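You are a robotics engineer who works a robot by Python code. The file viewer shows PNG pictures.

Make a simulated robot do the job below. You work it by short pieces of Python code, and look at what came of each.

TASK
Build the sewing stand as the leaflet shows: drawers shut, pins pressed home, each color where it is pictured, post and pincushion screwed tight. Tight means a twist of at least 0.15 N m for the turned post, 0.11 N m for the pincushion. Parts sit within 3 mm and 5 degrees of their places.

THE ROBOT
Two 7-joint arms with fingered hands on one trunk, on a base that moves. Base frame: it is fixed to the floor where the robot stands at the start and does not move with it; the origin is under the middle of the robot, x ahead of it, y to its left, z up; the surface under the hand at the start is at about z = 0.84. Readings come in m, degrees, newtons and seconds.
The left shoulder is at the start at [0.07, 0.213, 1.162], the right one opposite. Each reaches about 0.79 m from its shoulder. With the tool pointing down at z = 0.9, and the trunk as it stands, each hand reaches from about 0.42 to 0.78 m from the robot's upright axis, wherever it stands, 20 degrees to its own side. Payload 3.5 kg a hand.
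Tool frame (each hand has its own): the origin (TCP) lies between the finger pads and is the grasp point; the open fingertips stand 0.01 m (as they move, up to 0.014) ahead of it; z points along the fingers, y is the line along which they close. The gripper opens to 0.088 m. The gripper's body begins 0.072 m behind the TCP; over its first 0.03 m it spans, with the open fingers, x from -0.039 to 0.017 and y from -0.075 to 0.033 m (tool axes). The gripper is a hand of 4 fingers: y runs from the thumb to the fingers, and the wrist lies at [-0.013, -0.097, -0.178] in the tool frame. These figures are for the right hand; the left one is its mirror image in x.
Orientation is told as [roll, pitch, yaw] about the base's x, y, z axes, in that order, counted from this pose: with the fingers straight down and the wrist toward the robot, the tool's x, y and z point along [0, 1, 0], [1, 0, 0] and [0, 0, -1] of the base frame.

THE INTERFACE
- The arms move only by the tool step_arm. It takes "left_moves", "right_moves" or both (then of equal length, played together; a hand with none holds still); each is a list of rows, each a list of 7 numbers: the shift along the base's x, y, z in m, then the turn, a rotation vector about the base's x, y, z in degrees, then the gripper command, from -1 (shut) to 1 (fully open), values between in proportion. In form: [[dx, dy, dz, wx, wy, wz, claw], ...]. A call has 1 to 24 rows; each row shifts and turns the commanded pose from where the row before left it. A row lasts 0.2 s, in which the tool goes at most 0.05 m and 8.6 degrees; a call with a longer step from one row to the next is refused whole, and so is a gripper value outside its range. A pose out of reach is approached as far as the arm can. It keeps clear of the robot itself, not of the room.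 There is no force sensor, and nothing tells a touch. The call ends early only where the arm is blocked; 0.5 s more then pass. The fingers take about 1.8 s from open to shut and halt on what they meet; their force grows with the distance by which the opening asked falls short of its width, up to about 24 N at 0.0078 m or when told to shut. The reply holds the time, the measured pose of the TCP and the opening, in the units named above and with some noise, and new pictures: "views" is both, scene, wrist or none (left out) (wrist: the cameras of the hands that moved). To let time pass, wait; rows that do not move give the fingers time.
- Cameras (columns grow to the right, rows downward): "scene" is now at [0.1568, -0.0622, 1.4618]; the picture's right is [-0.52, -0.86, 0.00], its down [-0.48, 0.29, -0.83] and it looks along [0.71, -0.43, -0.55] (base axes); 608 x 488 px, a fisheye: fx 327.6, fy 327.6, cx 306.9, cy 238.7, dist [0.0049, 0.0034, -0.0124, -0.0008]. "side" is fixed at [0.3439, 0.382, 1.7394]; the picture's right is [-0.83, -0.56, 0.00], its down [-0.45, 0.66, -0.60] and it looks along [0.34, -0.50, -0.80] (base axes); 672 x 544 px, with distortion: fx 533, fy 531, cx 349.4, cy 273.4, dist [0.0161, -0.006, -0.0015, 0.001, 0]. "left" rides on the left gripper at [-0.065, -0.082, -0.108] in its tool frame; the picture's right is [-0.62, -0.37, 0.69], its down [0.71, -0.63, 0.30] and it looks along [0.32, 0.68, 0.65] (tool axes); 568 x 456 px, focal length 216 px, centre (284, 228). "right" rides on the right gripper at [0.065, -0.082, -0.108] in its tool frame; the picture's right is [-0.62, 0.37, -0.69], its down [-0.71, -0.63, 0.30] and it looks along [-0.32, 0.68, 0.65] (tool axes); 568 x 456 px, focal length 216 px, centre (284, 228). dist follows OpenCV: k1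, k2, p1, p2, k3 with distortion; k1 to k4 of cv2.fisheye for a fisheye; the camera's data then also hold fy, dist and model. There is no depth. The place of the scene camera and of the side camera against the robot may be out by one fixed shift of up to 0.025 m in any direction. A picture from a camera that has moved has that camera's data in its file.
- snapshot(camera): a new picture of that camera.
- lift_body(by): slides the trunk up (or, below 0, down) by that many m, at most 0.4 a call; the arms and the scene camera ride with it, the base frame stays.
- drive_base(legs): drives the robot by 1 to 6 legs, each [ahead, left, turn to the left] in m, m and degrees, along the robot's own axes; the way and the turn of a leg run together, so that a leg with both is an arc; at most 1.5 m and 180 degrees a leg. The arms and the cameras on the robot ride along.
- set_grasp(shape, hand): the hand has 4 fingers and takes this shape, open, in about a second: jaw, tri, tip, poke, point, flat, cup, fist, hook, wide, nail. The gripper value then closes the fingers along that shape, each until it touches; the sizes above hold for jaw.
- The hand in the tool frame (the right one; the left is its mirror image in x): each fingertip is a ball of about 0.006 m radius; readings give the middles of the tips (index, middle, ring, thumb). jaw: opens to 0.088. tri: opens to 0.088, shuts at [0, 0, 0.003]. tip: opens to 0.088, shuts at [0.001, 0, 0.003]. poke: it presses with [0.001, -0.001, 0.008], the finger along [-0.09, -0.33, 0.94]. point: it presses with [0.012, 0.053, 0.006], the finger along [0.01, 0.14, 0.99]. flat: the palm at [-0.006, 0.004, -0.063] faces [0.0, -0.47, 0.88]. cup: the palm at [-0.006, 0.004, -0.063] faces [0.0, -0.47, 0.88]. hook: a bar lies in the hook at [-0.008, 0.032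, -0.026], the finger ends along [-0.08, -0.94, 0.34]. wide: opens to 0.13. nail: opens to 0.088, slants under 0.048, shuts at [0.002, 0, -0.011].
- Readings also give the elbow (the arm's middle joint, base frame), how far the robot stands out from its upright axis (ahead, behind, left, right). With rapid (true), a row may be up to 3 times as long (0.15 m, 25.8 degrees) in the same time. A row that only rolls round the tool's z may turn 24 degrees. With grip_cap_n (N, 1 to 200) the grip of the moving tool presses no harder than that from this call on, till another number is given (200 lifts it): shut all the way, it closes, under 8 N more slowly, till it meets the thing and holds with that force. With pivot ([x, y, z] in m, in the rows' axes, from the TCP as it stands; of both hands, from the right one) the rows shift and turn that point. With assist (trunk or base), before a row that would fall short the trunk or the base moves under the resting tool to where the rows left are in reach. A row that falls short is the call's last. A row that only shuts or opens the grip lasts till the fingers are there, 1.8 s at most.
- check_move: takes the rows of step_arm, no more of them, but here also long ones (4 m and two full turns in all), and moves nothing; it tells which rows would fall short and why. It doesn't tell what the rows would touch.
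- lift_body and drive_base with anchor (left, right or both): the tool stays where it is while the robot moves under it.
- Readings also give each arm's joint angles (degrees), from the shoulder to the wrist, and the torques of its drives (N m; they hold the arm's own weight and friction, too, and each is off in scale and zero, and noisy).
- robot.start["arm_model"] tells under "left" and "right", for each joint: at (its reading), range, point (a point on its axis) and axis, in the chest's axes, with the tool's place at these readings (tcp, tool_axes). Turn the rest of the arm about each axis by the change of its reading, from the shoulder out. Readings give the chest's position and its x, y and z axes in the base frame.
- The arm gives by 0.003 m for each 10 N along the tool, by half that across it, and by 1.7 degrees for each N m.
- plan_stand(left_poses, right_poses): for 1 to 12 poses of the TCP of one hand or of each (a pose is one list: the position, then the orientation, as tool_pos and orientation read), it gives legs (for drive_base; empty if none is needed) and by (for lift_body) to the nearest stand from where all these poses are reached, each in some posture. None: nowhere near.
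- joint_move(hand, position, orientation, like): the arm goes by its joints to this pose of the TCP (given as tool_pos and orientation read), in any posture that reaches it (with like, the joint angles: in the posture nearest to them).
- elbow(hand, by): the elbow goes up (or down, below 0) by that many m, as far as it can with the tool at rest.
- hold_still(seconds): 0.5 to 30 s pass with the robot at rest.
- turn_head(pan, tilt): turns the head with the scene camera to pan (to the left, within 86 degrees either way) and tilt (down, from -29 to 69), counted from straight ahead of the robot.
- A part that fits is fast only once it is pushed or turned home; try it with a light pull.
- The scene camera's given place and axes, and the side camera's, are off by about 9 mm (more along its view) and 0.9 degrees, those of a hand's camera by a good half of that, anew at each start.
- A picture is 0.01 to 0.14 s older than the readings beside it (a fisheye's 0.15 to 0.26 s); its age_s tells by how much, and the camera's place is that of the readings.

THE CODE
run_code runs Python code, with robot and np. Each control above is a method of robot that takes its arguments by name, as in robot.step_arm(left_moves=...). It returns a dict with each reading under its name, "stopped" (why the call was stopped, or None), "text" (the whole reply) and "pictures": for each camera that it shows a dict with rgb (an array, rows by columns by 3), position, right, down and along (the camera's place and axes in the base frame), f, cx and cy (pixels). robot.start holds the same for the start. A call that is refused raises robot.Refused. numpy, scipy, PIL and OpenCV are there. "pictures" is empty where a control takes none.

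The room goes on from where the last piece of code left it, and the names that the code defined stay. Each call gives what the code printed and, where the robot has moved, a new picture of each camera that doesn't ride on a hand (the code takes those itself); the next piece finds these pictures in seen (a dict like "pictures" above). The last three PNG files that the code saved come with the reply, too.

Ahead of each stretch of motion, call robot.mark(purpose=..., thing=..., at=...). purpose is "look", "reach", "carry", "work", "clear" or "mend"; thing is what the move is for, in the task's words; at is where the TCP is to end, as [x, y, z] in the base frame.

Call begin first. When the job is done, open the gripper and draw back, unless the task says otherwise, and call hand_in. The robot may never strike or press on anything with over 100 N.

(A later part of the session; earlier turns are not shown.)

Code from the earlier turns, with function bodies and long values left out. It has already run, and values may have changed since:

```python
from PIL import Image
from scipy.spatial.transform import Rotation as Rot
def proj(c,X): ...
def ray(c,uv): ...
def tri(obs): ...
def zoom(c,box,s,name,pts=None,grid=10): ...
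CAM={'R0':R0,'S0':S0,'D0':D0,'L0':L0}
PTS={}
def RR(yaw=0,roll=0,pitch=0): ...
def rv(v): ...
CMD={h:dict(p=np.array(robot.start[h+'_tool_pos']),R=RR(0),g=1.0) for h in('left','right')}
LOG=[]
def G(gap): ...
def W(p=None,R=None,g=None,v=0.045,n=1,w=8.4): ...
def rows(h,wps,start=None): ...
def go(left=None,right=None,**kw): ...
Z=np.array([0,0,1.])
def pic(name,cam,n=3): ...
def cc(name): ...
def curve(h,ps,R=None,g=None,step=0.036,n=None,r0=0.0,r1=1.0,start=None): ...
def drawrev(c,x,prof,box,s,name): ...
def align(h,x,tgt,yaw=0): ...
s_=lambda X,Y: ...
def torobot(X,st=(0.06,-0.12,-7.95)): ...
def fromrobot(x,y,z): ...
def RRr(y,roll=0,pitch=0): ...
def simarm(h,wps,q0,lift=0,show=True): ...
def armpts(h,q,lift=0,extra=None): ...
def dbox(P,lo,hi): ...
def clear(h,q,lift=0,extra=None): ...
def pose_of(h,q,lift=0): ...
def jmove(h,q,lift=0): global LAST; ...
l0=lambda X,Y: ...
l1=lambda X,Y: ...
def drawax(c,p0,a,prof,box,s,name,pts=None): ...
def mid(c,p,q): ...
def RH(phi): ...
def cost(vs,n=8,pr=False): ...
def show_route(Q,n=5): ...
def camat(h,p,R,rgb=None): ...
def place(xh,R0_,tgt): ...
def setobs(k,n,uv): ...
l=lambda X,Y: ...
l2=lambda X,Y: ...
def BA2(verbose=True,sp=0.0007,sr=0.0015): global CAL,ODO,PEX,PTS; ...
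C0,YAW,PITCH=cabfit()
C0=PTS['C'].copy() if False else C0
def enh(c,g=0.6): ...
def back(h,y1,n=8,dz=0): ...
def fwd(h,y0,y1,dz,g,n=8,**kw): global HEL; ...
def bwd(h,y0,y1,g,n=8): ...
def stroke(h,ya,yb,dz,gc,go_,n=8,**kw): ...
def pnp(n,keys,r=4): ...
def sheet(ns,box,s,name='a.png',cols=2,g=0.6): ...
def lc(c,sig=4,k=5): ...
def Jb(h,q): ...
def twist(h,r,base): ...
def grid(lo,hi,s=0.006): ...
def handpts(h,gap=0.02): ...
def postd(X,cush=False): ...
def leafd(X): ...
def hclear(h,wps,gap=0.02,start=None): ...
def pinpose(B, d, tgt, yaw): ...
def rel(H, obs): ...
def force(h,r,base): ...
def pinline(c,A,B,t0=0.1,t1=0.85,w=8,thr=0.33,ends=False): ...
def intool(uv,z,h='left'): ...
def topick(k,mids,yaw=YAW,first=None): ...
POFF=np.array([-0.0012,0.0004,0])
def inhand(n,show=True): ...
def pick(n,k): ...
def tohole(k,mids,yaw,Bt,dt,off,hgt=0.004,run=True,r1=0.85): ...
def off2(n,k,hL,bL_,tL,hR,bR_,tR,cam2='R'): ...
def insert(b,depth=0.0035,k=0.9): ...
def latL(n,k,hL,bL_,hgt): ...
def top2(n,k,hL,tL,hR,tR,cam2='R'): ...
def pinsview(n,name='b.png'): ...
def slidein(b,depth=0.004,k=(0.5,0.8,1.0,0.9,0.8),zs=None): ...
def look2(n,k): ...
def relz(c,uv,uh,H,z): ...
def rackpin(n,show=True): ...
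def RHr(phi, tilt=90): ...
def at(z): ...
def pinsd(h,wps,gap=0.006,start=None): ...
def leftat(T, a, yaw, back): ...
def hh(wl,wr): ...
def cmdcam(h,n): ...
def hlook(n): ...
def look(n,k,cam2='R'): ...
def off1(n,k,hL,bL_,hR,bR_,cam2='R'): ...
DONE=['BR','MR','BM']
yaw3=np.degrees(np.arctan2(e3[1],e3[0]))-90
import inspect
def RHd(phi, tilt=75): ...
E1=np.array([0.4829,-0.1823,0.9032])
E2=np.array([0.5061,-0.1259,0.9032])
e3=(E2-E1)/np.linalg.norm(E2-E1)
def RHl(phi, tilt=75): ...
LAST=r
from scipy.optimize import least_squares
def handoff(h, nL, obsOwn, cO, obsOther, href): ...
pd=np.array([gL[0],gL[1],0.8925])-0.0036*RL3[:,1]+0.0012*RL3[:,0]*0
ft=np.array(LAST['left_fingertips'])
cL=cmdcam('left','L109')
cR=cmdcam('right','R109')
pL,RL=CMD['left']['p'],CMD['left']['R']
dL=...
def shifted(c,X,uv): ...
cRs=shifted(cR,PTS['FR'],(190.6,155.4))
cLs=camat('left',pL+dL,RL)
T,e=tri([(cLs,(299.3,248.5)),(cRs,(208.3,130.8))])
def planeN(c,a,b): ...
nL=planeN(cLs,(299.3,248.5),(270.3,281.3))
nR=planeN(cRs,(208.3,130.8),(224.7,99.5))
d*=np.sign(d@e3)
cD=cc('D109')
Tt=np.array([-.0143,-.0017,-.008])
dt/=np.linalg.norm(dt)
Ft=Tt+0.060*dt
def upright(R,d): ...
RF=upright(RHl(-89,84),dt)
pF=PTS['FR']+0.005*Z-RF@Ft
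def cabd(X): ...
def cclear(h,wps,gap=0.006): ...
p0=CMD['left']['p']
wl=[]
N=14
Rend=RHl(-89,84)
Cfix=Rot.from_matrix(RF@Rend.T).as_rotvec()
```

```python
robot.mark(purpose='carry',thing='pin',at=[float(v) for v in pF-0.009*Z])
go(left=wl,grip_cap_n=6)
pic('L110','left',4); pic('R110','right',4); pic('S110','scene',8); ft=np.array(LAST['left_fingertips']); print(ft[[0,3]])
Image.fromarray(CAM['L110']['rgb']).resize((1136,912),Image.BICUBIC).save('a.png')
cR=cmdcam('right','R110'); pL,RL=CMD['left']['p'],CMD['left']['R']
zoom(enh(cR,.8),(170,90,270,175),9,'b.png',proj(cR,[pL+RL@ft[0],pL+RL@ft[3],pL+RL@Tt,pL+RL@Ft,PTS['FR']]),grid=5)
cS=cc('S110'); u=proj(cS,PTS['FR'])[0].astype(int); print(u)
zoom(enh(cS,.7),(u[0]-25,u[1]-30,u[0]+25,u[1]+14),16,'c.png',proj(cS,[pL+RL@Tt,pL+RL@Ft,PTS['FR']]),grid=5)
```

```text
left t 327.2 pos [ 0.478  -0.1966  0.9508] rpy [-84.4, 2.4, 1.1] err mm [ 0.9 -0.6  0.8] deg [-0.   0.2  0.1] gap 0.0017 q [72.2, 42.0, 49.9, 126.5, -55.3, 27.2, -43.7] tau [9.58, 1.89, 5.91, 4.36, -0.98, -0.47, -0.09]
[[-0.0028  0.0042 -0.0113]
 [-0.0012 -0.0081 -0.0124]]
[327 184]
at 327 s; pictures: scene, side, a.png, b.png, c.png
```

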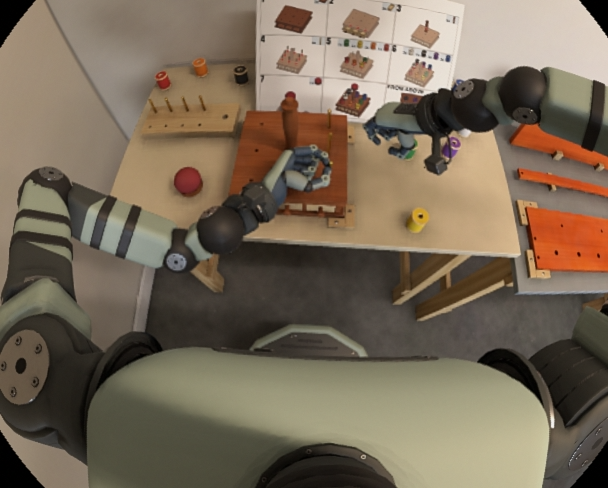

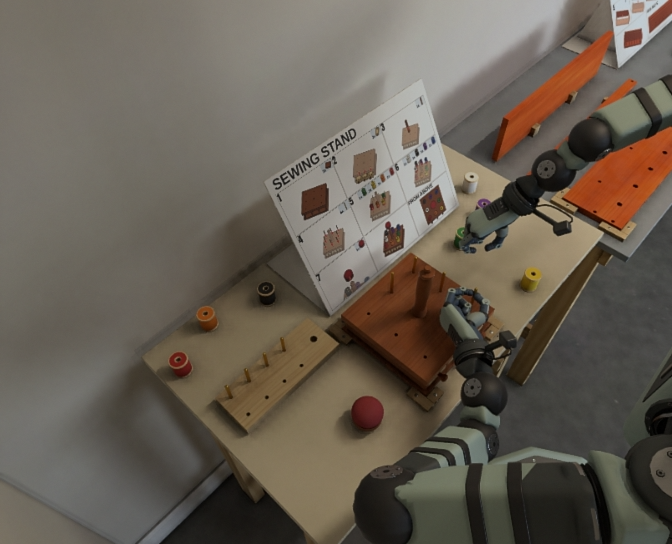

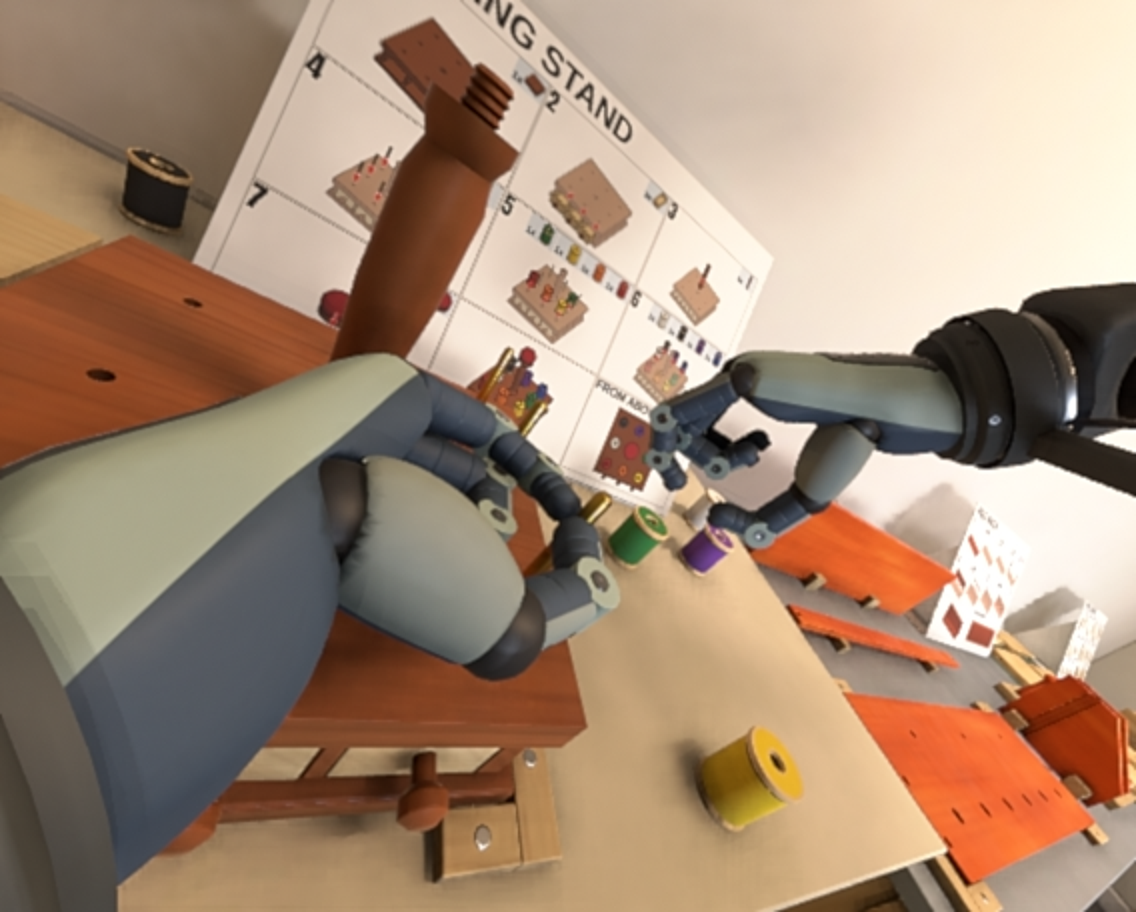

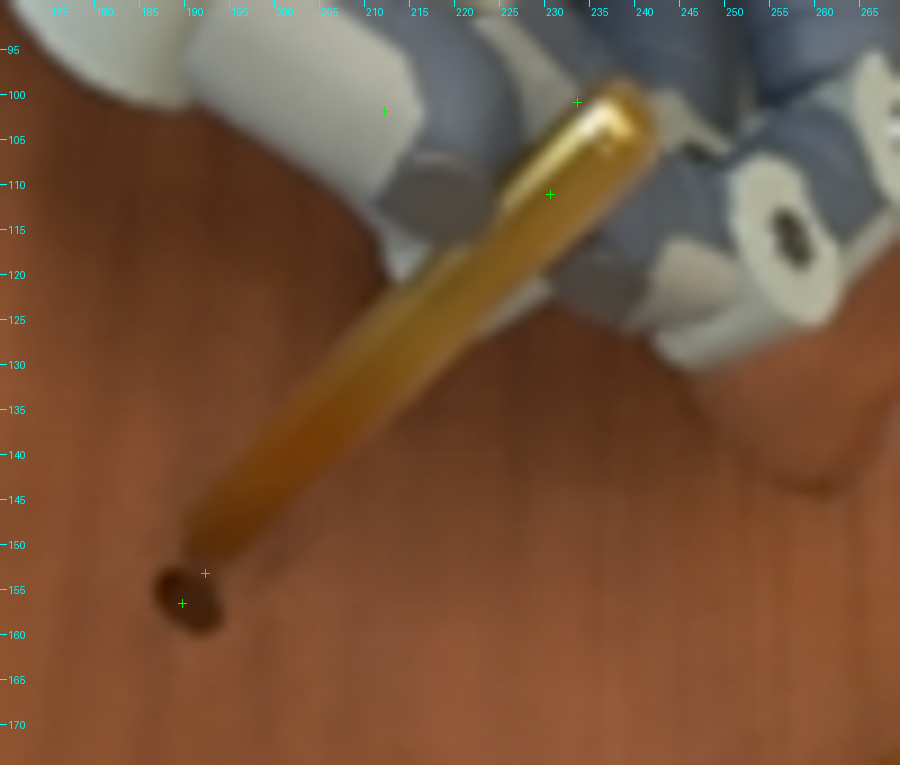

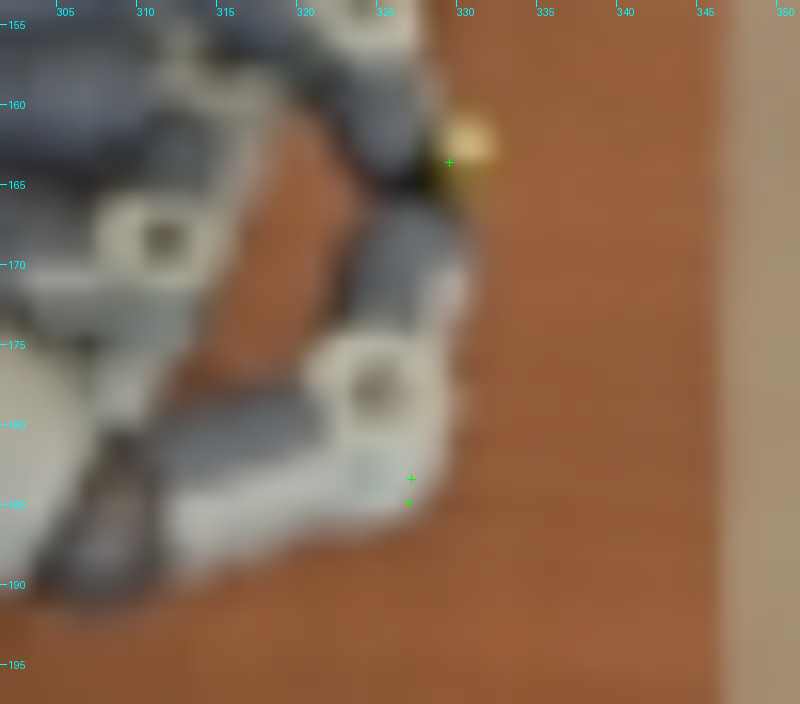

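```python
cL=cmdcam('left','L110'); import os
def zz(c,box,s,pts=None,grid=5):
    zoom(c,box,s,'/tmp/_z.bmp',pts,grid=grid); return Image.open('/tmp/_z.bmp').copy()
def mosaic(ims,name='a.png',cols=2):
    w=max(i.width for i in ims); h=max(i.height for i in ims); M=Image.new('RGB',((w+4)*cols,(h+4)*((len(ims)+cols-1)//cols)))
    for i,im in enumerate(ims): M.paste(im,((w+4)*(i%cols),(h+4)*(i//cols)))
    M.save(name)
zoom(enh(cL,.6),(255,238,315,295),15,'a.png',proj(cL,[pL+RL@Tt,pL+RL@(Tt+0.02*dt),pL+RL@(Tt+0.035*dt)]),grid=5)
ims=[]
for k in ('ML','BL','cabFR','cabBL'):
    u=proj(cL,PTS[k])[0]; print(k,np.round(u,1)); ui=u.astype(int); ims.append(zz(enh(cL,.7),(ui[0]-16,ui[1]-12,ui[0]+16,ui[1]+12),15,[u],grid=4))
mosaic(ims,'b.png')
zoom(enh(cR,.5),(180,136,208,164),30,'c.png',grid=2)
```

```text
ML [ 50.4 186.9]
BL [ 95.2 150.5]
cabFR [294.6 362.2]
cabBL [ 63.4 116.5]
at 327 s; pictures: a.png, b.png, c.png
```

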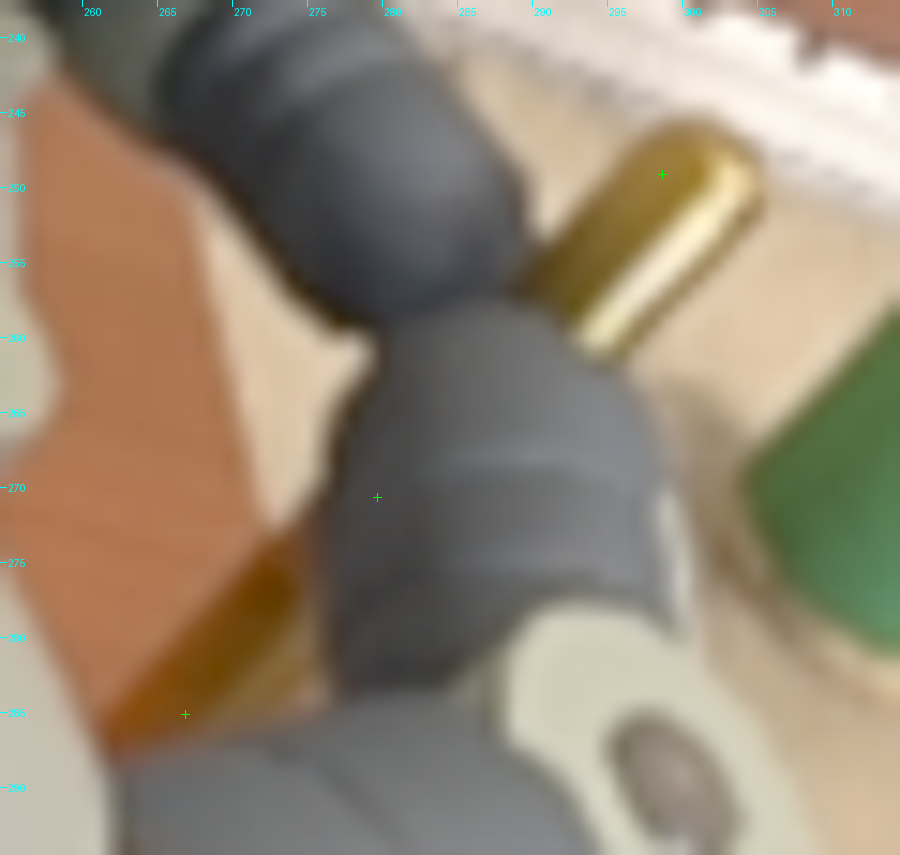

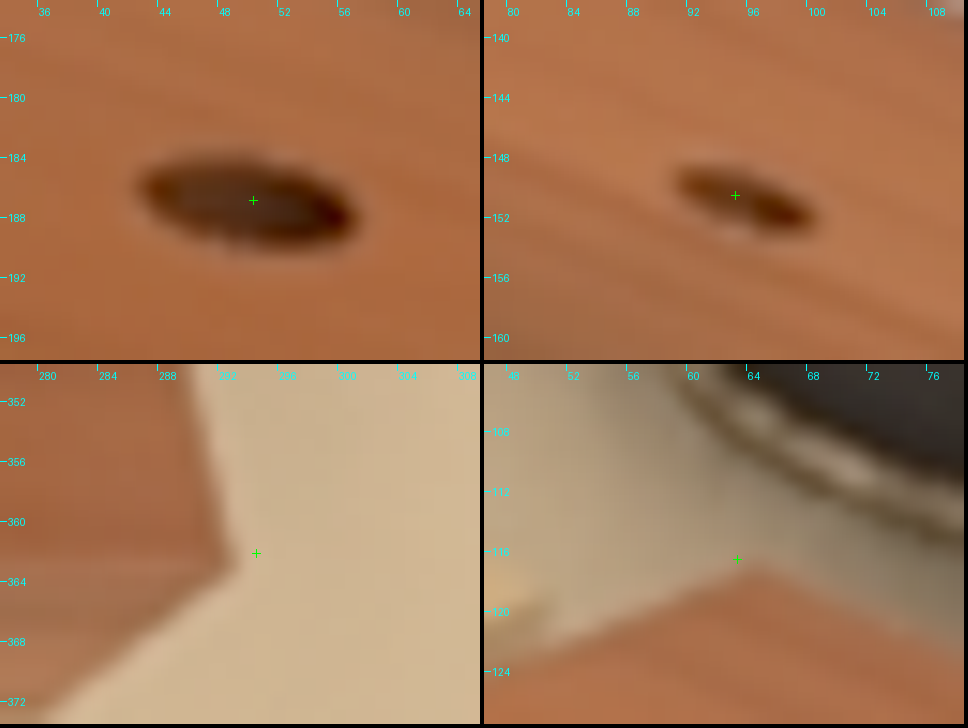

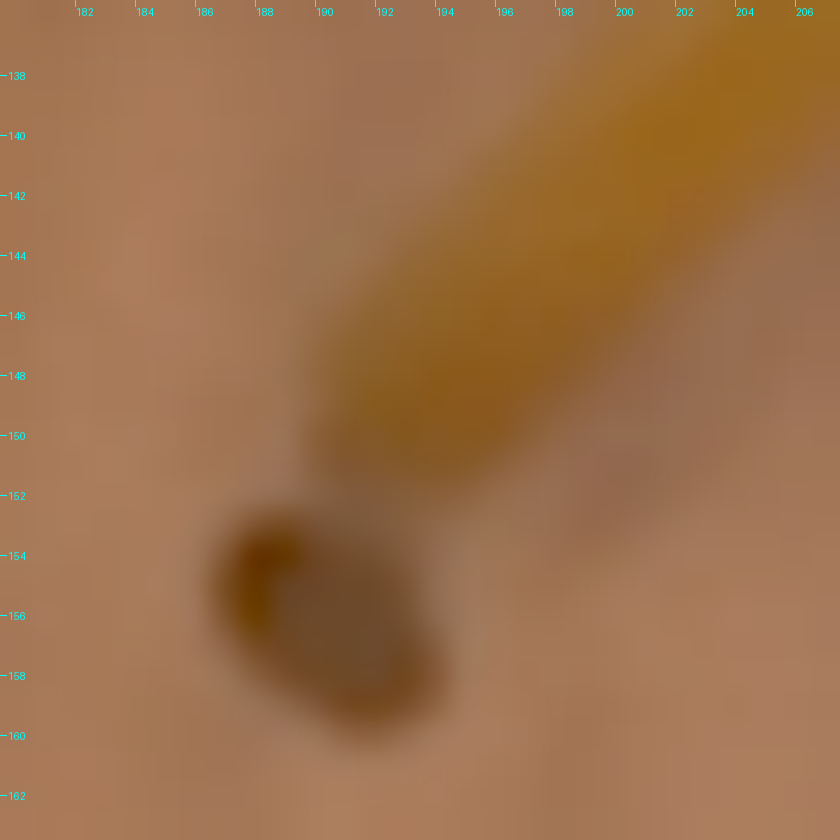

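```python
def fitpin(k,Lref,Ltop,Lline,cRs,Rtop,Rfoot,extra=[]):
    p,R=CMD['left']['p'],CMD['left']['R']; H=PTS[k]
    def parts(x):
        c=camat('left',p+x[:3],Rot.from_rotvec(x[8:11]).as_matrix()@R); F=H+x[3:6]; a=np.array([x[6],x[7],1.]); a/=np.linalg.norm(a); return c,F,a
    def f(x):
        c,F,a=parts(x); T=F+0.057*a
        e=[(proj(c,PTS[q])[0]-np.array(uv))/0.7 for q,uv in Lref]+[x[:3]/0.002,x[8:11]/np.radians(0.2)]
        e+=[(proj(c,T)[0]-Ltop)/0.5,(proj(cRs,T)[0]-Rtop)/0.5,(proj(cRs,F)[0]-Rfoot)/0.4]
        A,B=proj(c,[T,F]); n=np.array([-(B-A)[1],(B-A)[0]]); n/=np.linalg.norm(n); e+=[np.array([(np.array(u)-A)@n/0.4 for u in Lline])]
        for cx,uv,sd in extra: e+=[(proj(cx,T)[0]-uv)/sd]
        return np.concatenate(e)
    s=least_squares(f,np.zeros(11),x_scale=[1e-3]*6+[.02]*2+[.003]*3); c,F,a=parts(s.x); cov=np.linalg.inv(s.jac.T@s.jac)
    print('hand',np.round(s.x[:3]*1000,1),'foot',np.round(s.x[3:6]*1000,1),'sd',np.round(np.sqrt(np.diag(cov))[3:6]*1000,1),'lean deg',np.round(np.degrees(s.x[6:8]),1),'res',np.round(s.fun,1))
    return s.x[3:6],a
cRs=shifted(cR,PTS['FR'],(190.4,156.3))
Fo,a=fitpin('FR',[('ML',(50.2,187.0)),('BL',(95.9,150.8)),('cabFR',(293.3,362.9)),('cabBL',(64.6,116.9))],np.array([300.4,250.2]),[(293.1,258.0),(269.1,283.1)],cRs,np.array([238.2,102.8]),np.array([193.4,148.8]))
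cS=cc('S110'); 
for q in ('ML','BL','FL','cabFR'): print(q,np.round(proj(cS,PTS[q]),1))
print(proj(cS,PTS['FR']+Fo+0.057*a))
zoom(enh(cS,.7),(240,105,360,215),8,'a.png',proj(cS,[PTS[q] for q in ('ML','BL','FL','cabFR','cabBL','cabBR','MR')]+[PTS['FR']+Fo+0.057*a]),grid=5)
```

```text
hand [ 0.6 -0.1  1.8] foot [-1.1  1.   9.1] sd [0.3 0.4 0.3] lean deg [ 2.2 -3.2] res [ 0.8  0.9 -0.3  0.2 -0.4  0.8 -0.7 -0.2  0.3 -0.1  0.9 -0.9  1.3  0.7  0.1 -1.5 -2.   0.8  0.7 -0.5 -0.9  1.2]
ML [[256.7 150.8]]
BL [[261.5 124.1]]
FL [[251.4 181. ]]
cabFR [[347.1 203.3]]
[[330.8902 162.6596]]
at 327 s; pictures: a.png
```

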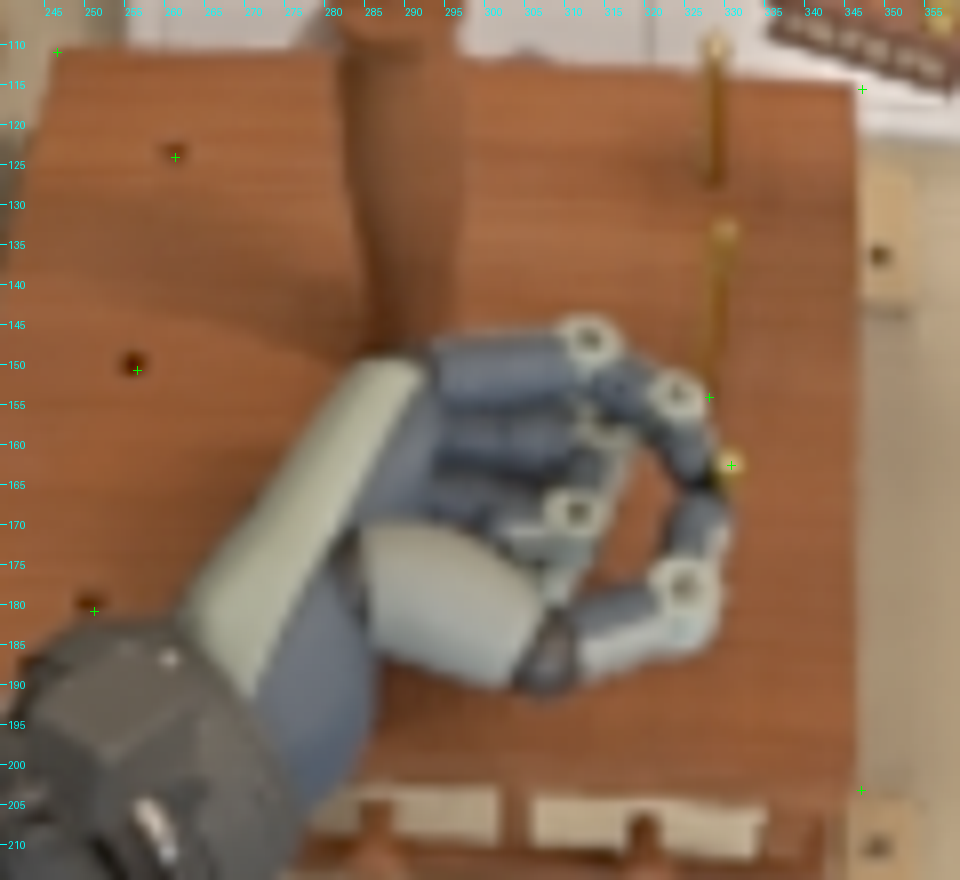

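```python
def footmove(h,k,Fo,a,tgt,atgt):
    p,R=CMD[h]['p'],CMD[h]['R']; F=PTS[k]+Fo; atgt=np.array(atgt,float); atgt/=np.linalg.norm(atgt)
    Q=Rot.from_rotvec(np.cross(a,atgt)).as_matrix(); return PTS[k]+np.array(tgt)+Q@(p-F),Q@R
p1,R1=footmove('left','FR',Fo,a,[0,0,0.003],[0,-0.026,1])
cclear('left',[W(p1,R1),W(p1-0.007*Z,R1)])
go(left=[W(p1,R1,n=2)],grip_cap_n=6)
def look3(n,k):
    global cL,cR,pL,RL
    pic('L%d'%n,'left',4); pic('R%d'%n,'right',6); print(np.array(LAST['left_fingertips'])[[0,3]].tolist())
    cL=cmdcam('left','L%d'%n); cR=cmdcam('right','R%d'%n); pL,RL=CMD['left']['p'],CMD['left']['R']
    ims=[]
    for q in ('ML','BL','cabFR','cabBL'):
        u=proj(cL,PTS[q])[0]; print(q,np.round(u,1),end=' '); ui=u.astype(int); ims.append(zz(enh(cL,.7),(ui[0]-12,ui[1]-8,ui[0]+12,ui[1]+8),15,[u],grid=4))
    mosaic(ims,'c.png')
    mosaic([zz(enh(cL,.6),(255,238,315,295),9),zz(enh(cR,.7),(180,95,250,165),7.5)],'b.png')
    zoom(enh(cR,.5),(180,140,208,166),30,'a.png',grid=2)
look3(111,'FR')
```

```text
cab [6, 0]
left t 327.9 pos [ 0.4767 -0.1962  0.9441] rpy [-85.9, 0.0, 1.0] err mm [ 0.1 -0.4 -0.1] deg [ 0.2 -0.   0.1] gap 0.0017 q [69.3, 40.7, 50.0, 123.7, -58.8, 23.7, -46.4] tau [9.17, 1.12, 5.91, 4.03, -1.15, -0.62, -0.15]
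[[-0.0028, 0.0042, -0.0113], [-0.0012, -0.0081, -0.0124]]
ML [ 48.5 178.4] BL [ 94.1 146.4] cabFR [300.3 358.9] cabBL [ 61.5 112.7]
at 328 s; pictures: scene, side, c.png, b.png, a.png
```

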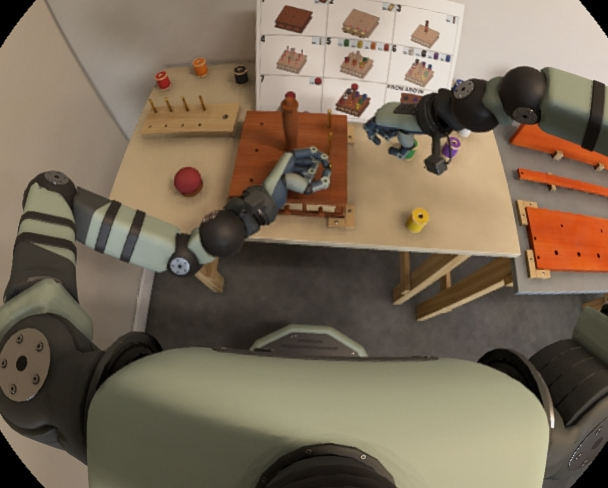

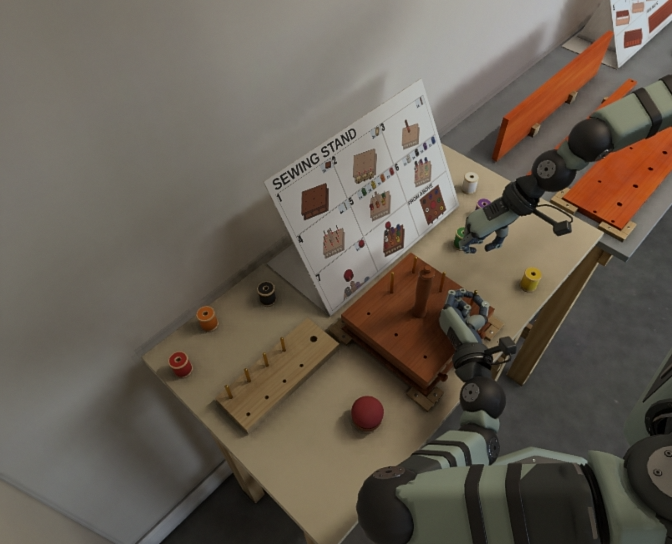

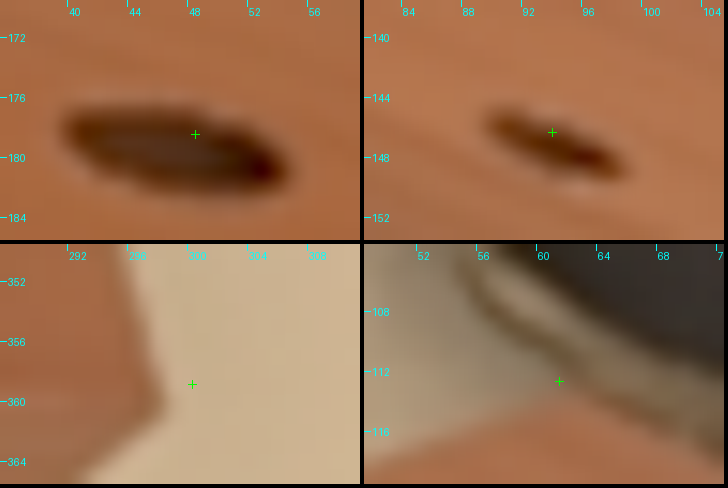

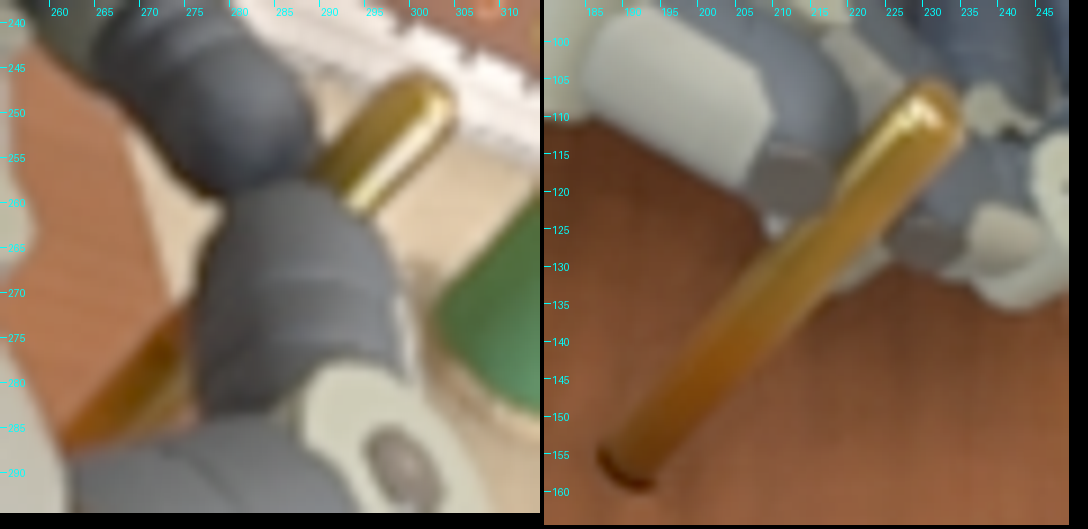

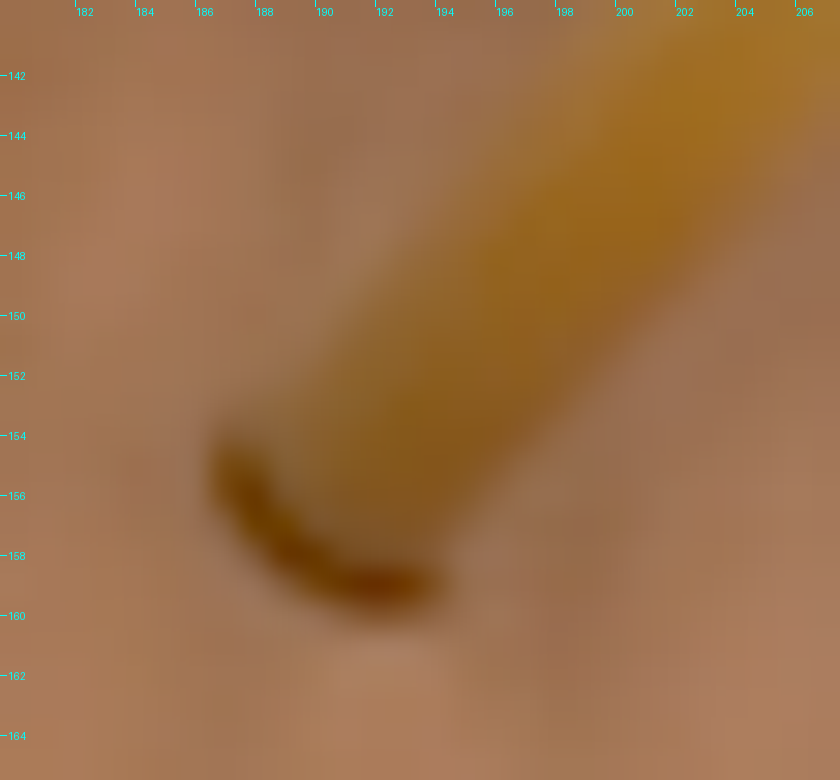

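```python
cRs=shifted(cR,PTS['FR'],(190.4,156.3))
Fo,a=fitpin('FR',[('ML',(47.2,179.6)),('BL',(94.3,147.2)),('cabFR',(298.6,360.3)),('cabBL',(62.0,113.8))],np.array([300.4,250.2]),[(293.1,258.0),(269.1,283.1)],cRs,np.array([230.9,109.9]),np.array([191.4,155.0]))
```

```text
hand [ 0.4 -0.4  1.6] foot [-0.  -0.1  2.4] sd [0.3 0.4 0.3] lean deg [ 0.3 -2.3] res [ 1.   0.4 -0.7  0.3 -0.2  0.7 -0.7 -0.3  0.2 -0.2  0.8 -0.5  0.8  0.6 -0.  -1.1 -1.4  0.7  0.6 -0.4 -0.7  1. ]
at 328 s; pictures: none, as the robot has not moved
```

```python
p1=CMD['left']['p'].copy()
go(left=[W(p1-0.0044*Z)],grip_cap_n=6)
look3(112,'FR')
```

```text
left t 328.6 pos [ 0.475  -0.1949  0.9403] rpy [-86.4, 0.1, 1.0] err mm [-1.6  0.9  0.5] deg [-0.3  0.1  0.1] gap 0.0017 q [68.4, 40.5, 49.8, 122.9, -59.6, 22.7, -46.3] tau [7.95, 0.96, 4.36, 3.36, -0.44, -0.13, -0.14]
[[-0.0028, 0.0042, -0.0113], [-0.0012, -0.0081, -0.0124]]
ML [ 51.3 172.7] BL [ 96.3 142.1] cabFR [304.3 354.5] cabBL [ 63.5 108.5]
at 329 s; pictures: scene, side, c.png, b.png, a.png
```

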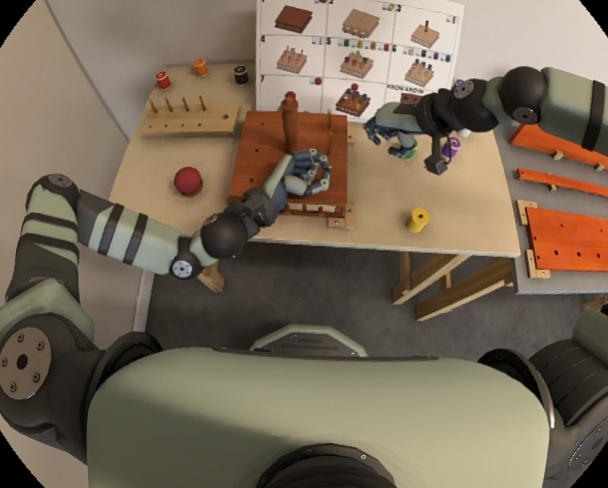

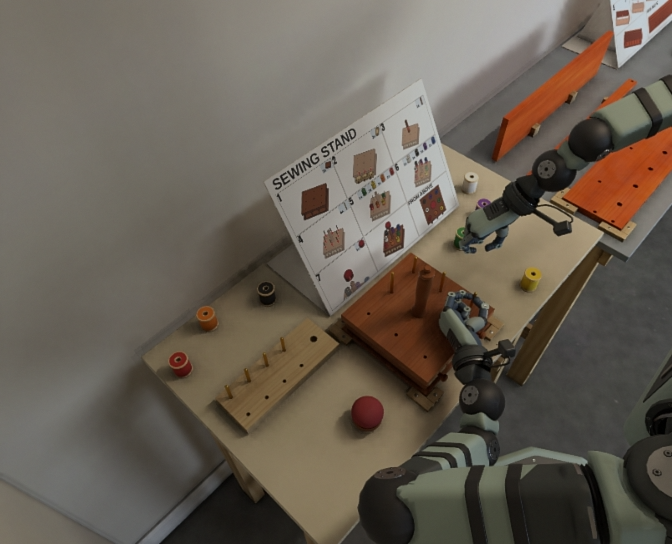

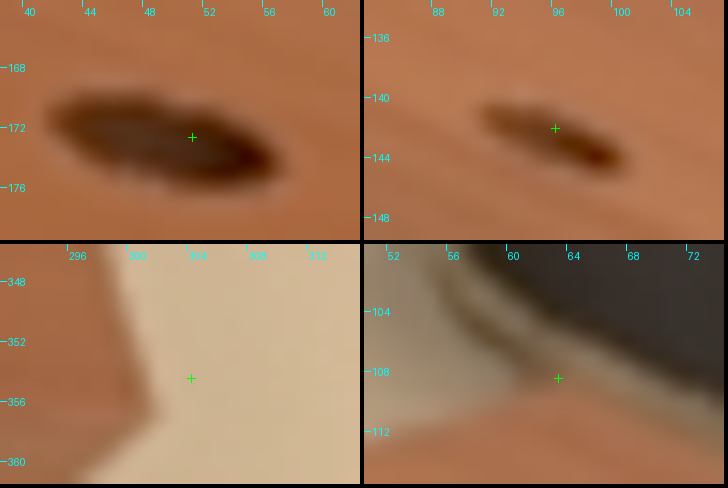

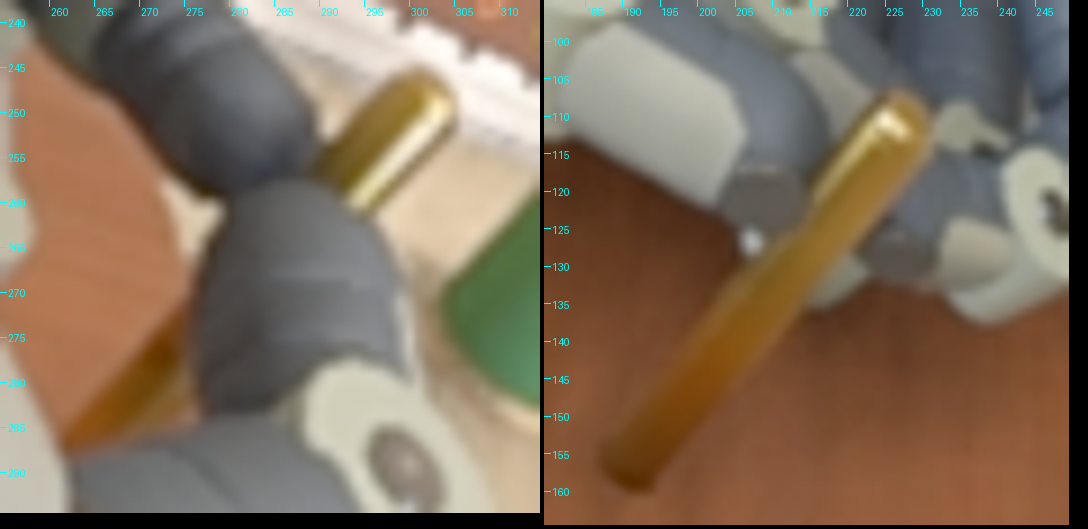

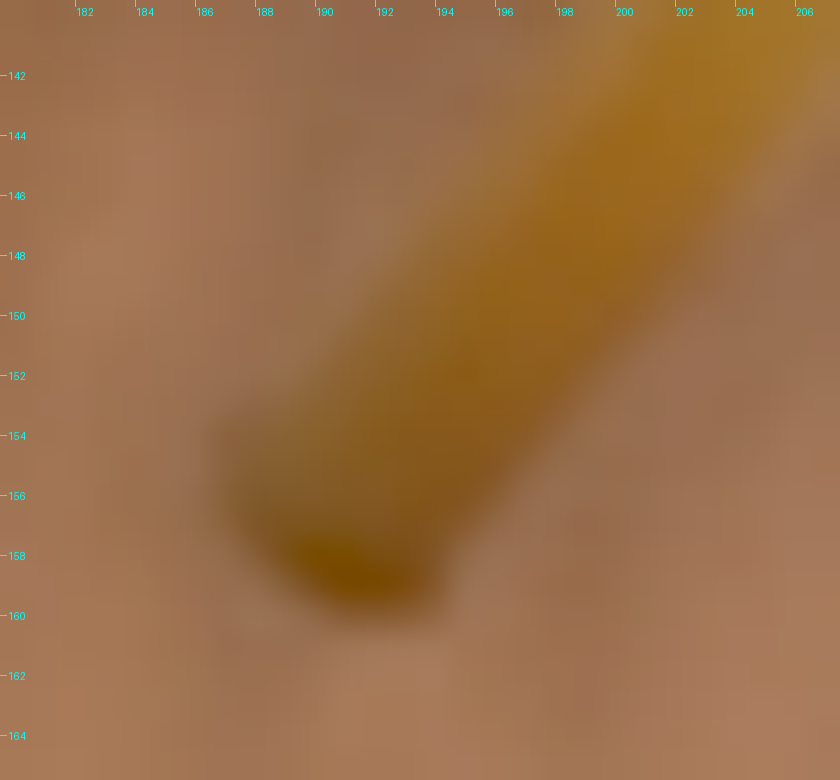

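```python
def pintop(k,Lref,Ltop,cRs,Rtop):
    p,R=CMD['left']['p'],CMD['left']['R']; H=PTS[k]
    def f(x):
        c=camat('left',p+x[:3],Rot.from_rotvec(x[6:9]).as_matrix()@R); T=H+x[3:6]
        e=[(proj(c,PTS[q])[0]-np.array(uv))/0.7 for q,uv in Lref]+[x[:3]/0.002,x[6:9]/np.radians(0.2),(proj(c,T)[0]-Ltop)/0.5,(proj(cRs,T)[0]-Rtop)/0.5]
        return np.concatenate(e)
    s=least_squares(f,np.r_[0,0,0,0,0,.055,0,0,0],x_scale=1e-3); print('hand',np.round(s.x[:3]*1000,1),'head centre',np.round(s.x[3:6]*1000,1)); return s.x[3:6]
pintop('FR',[('ML',(49.5,173.0)),('BL',(96.1,142.7)),('cabFR',(302.1,356.6)),('cabBL',(63.3,108.7))],np.array([300.4,250.0]),shifted(cR,PTS['FR'],(190.4,156.3)),np.array([226.7,111.2]))
sv=dict(CMD['left']); CMD['left']['p']=sv['p']+0.0044*Z
pintop('FR',[('ML',(47.2,179.6)),('BL',(94.3,147.2)),('cabFR',(298.6,360.3)),('cabBL',(62.0,113.8))],np.array([300.4,250.2]),cRs,np.array([230.9,109.9]))
CMD['left']['p']=sv['p']
force('left',LAST,np.array(LOG[-2][0]['left_joint torques']))
```

```text
hand [ 0.2 -0.   1.9] head centre [-0.6 -1.  56. ]
hand [ 0.5 -0.3  1.6] head centre [ 0.3 -2.3 59.4]
F [-0.1 -0.1 -3.3] res [ 0.1  0.7  0.7  0.1 -0.4 -0.5 -2.8]
at 329 s; pictures: none, as the robot has not moved
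```

```python
base0=np.array(LOG[-2][0]['left_joint torques'])
p1=CMD['left']['p'].copy()
go(left=[W(p1+np.array([0.0003,0.0003,-0.0036]))],grip_cap_n=8)
look3(113,'FR'); force('left',LAST,base0)
```

```text
left t 329.2 pos [ 0.4769 -0.1942  0.9387] rpy [-86.5, 0.1, 1.0] err mm [-0.   1.3  2.5] deg [-0.4  0.   0.1] gap 0.001 q [68.1, 40.4, 49.7, 122.2, -59.8, 22.2, -46.0] tau [7.36, 1.56, 3.74, 3.1, -0.06, 0.1, -0.19]
[[-0.0028, 0.0042, -0.0113], [-0.0031, -0.0079, -0.0111]]
ML [ 52.6 169.9] BL [ 97.6 139.8] cabFR [308.  353.7] cabBL [ 64.5 106.1] F [-0.4  0.5 -5. ] res [-0.1  0.1  0.2 -0.  -0.7 -0.4 -2.8]
at 329 s; pictures: scene, side, c.png, b.png, a.png
```

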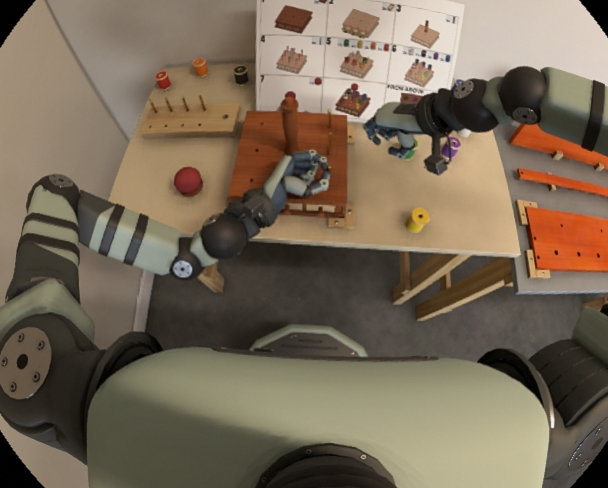

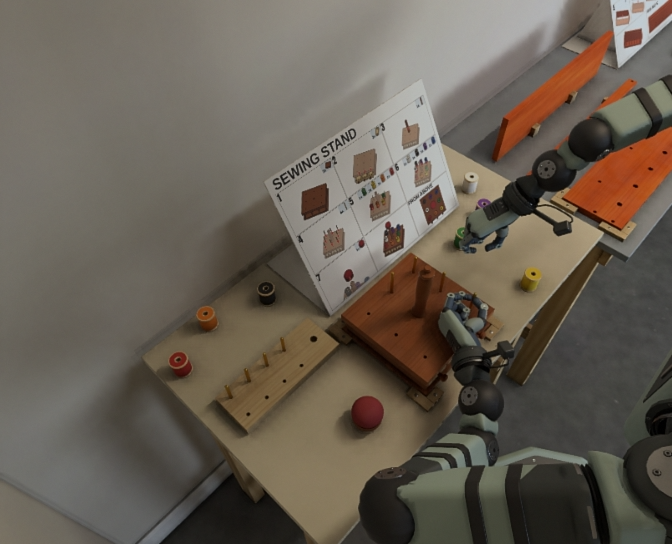

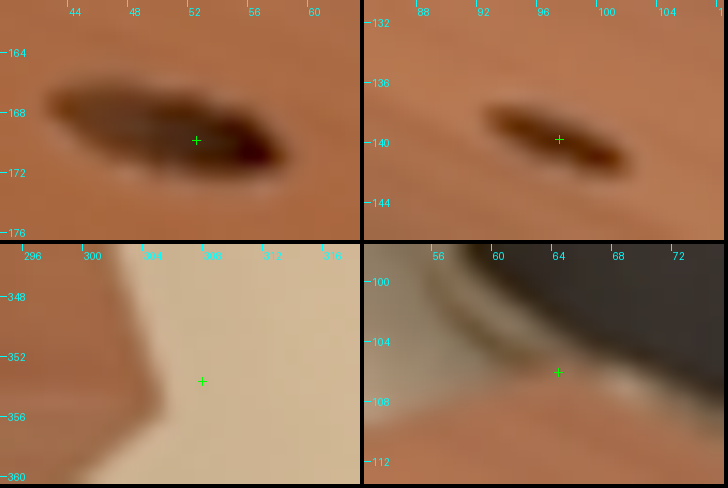

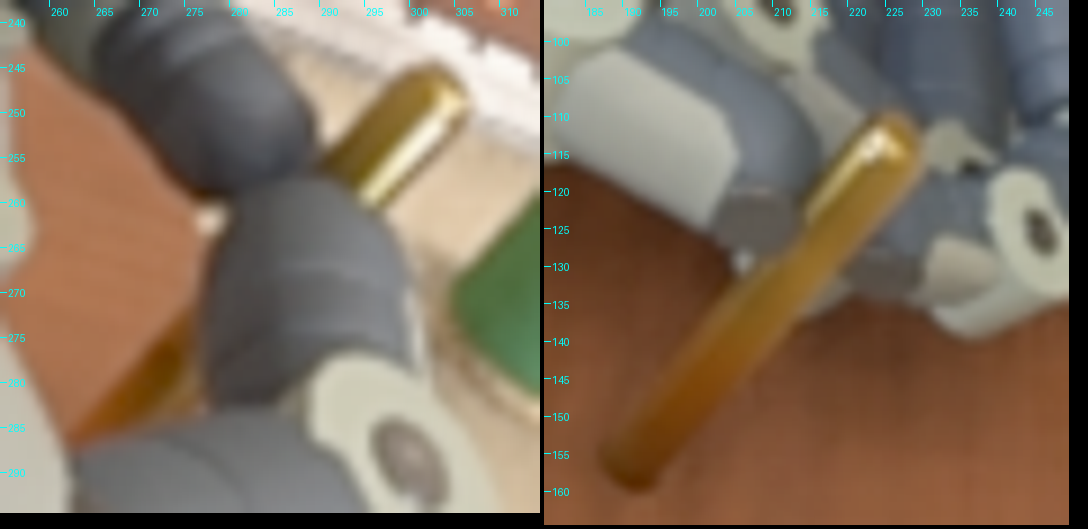

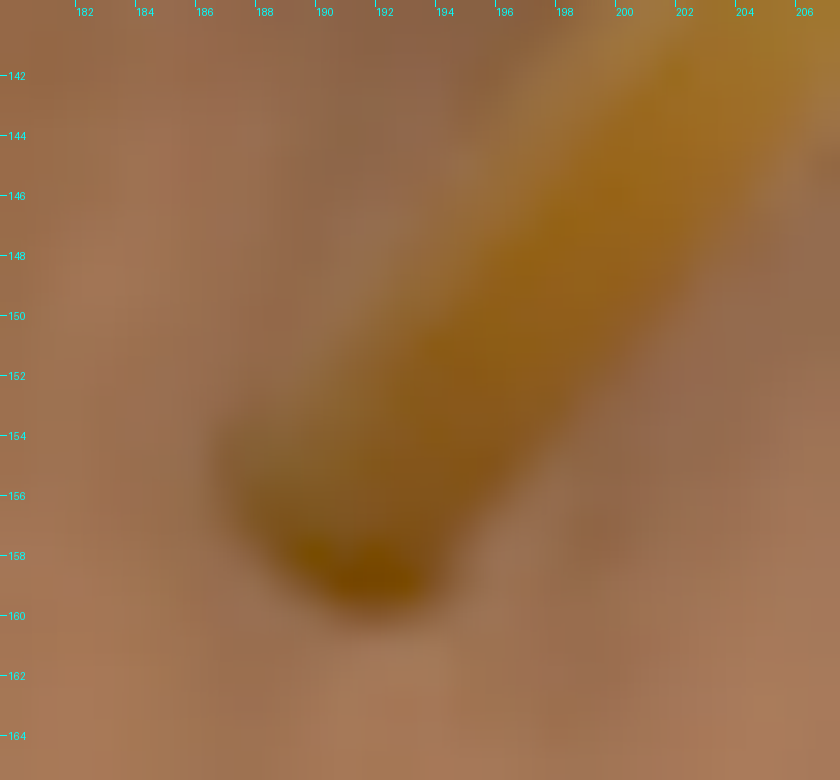

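```python
pintop('FR',[('ML',(50.6,169.2)),('BL',(97.4,139.8)),('cabFR',(305.4,355.4)),('cabBL',(63.9,105.3))],np.array([301.8,249.5]),shifted(cR,PTS['FR'],(190.4,156.3)),np.array([225.3,114.1]))
# compare with the other pins' heights in the same right-camera picture
cRs=shifted(cR,PTS['FR'],(190.4,156.3))
zoom(enh(cR,.7),(245,125,345,210),9,'a.png',proj(cRs,[PTS['MR'],PTS['MR']+0.053*Z,PTS['BR'],PTS['BR']+0.046*Z,PTS['BM']+0.053*Z]),grid=5)
```

```text
hand [ 0.6 -0.2  2.4] head centre [-0.2 -1.2 53.6]
at 329 s; pictures: a.png
```

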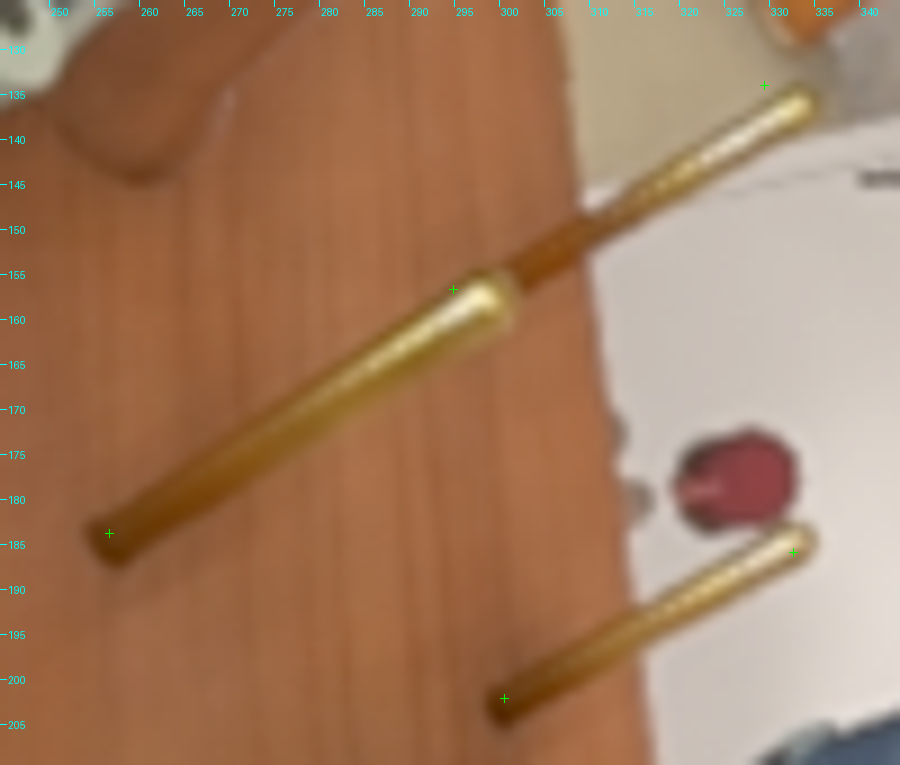

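```python
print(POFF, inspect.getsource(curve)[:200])
p0=CMD['left']['p'].copy(); R0=CMD['left']['R'].copy()
first=[W(p0+0.002*Z,g=G(0.020)),W(p0+0.006*Z-0.018*R0[:,2]),W(p0+0.02*Z-0.04*R0[:,2]+[-0.003,0,0])]
st=dict(p=first[-1]['p'],R=R0,g=G(0.02))
pg=(PTS['tb3']*0.6+PTS['ub3']*0.4); hov=np.array([pg[0]-0.004,pg[1]-0.002,0.945])
wl=first+curve('left',[np.array([0.485,-0.09,0.985]),np.array([0.55,-0.005,0.995]),np.array([0.66,0.045,0.975]),hov],RR(YAW),step=0.035,r0=0.05,r1=0.95,start=st)
DONE.append('FR') if 'FR' not in DONE else None
print(len(wl)); hclear('left',wl,0.02); pinsd('left',wl,0.02); cclear('left',[dict(p=w['p'],R=R0 if w['R'] is None else w['R']) for w in wl])
print(robot.check_move(left_moves=rows('left',wl))['text'])
```

```text
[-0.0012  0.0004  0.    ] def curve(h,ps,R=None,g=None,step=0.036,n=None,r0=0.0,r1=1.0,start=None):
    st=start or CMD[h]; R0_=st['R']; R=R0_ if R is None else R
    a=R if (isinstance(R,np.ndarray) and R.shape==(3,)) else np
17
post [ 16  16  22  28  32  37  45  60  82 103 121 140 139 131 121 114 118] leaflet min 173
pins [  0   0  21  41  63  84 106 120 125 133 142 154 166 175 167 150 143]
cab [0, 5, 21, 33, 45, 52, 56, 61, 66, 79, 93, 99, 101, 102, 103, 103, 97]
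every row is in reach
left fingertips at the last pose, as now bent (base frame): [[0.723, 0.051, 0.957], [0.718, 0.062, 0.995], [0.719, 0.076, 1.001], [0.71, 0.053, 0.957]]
at 329 s; pictures: scene, side
```

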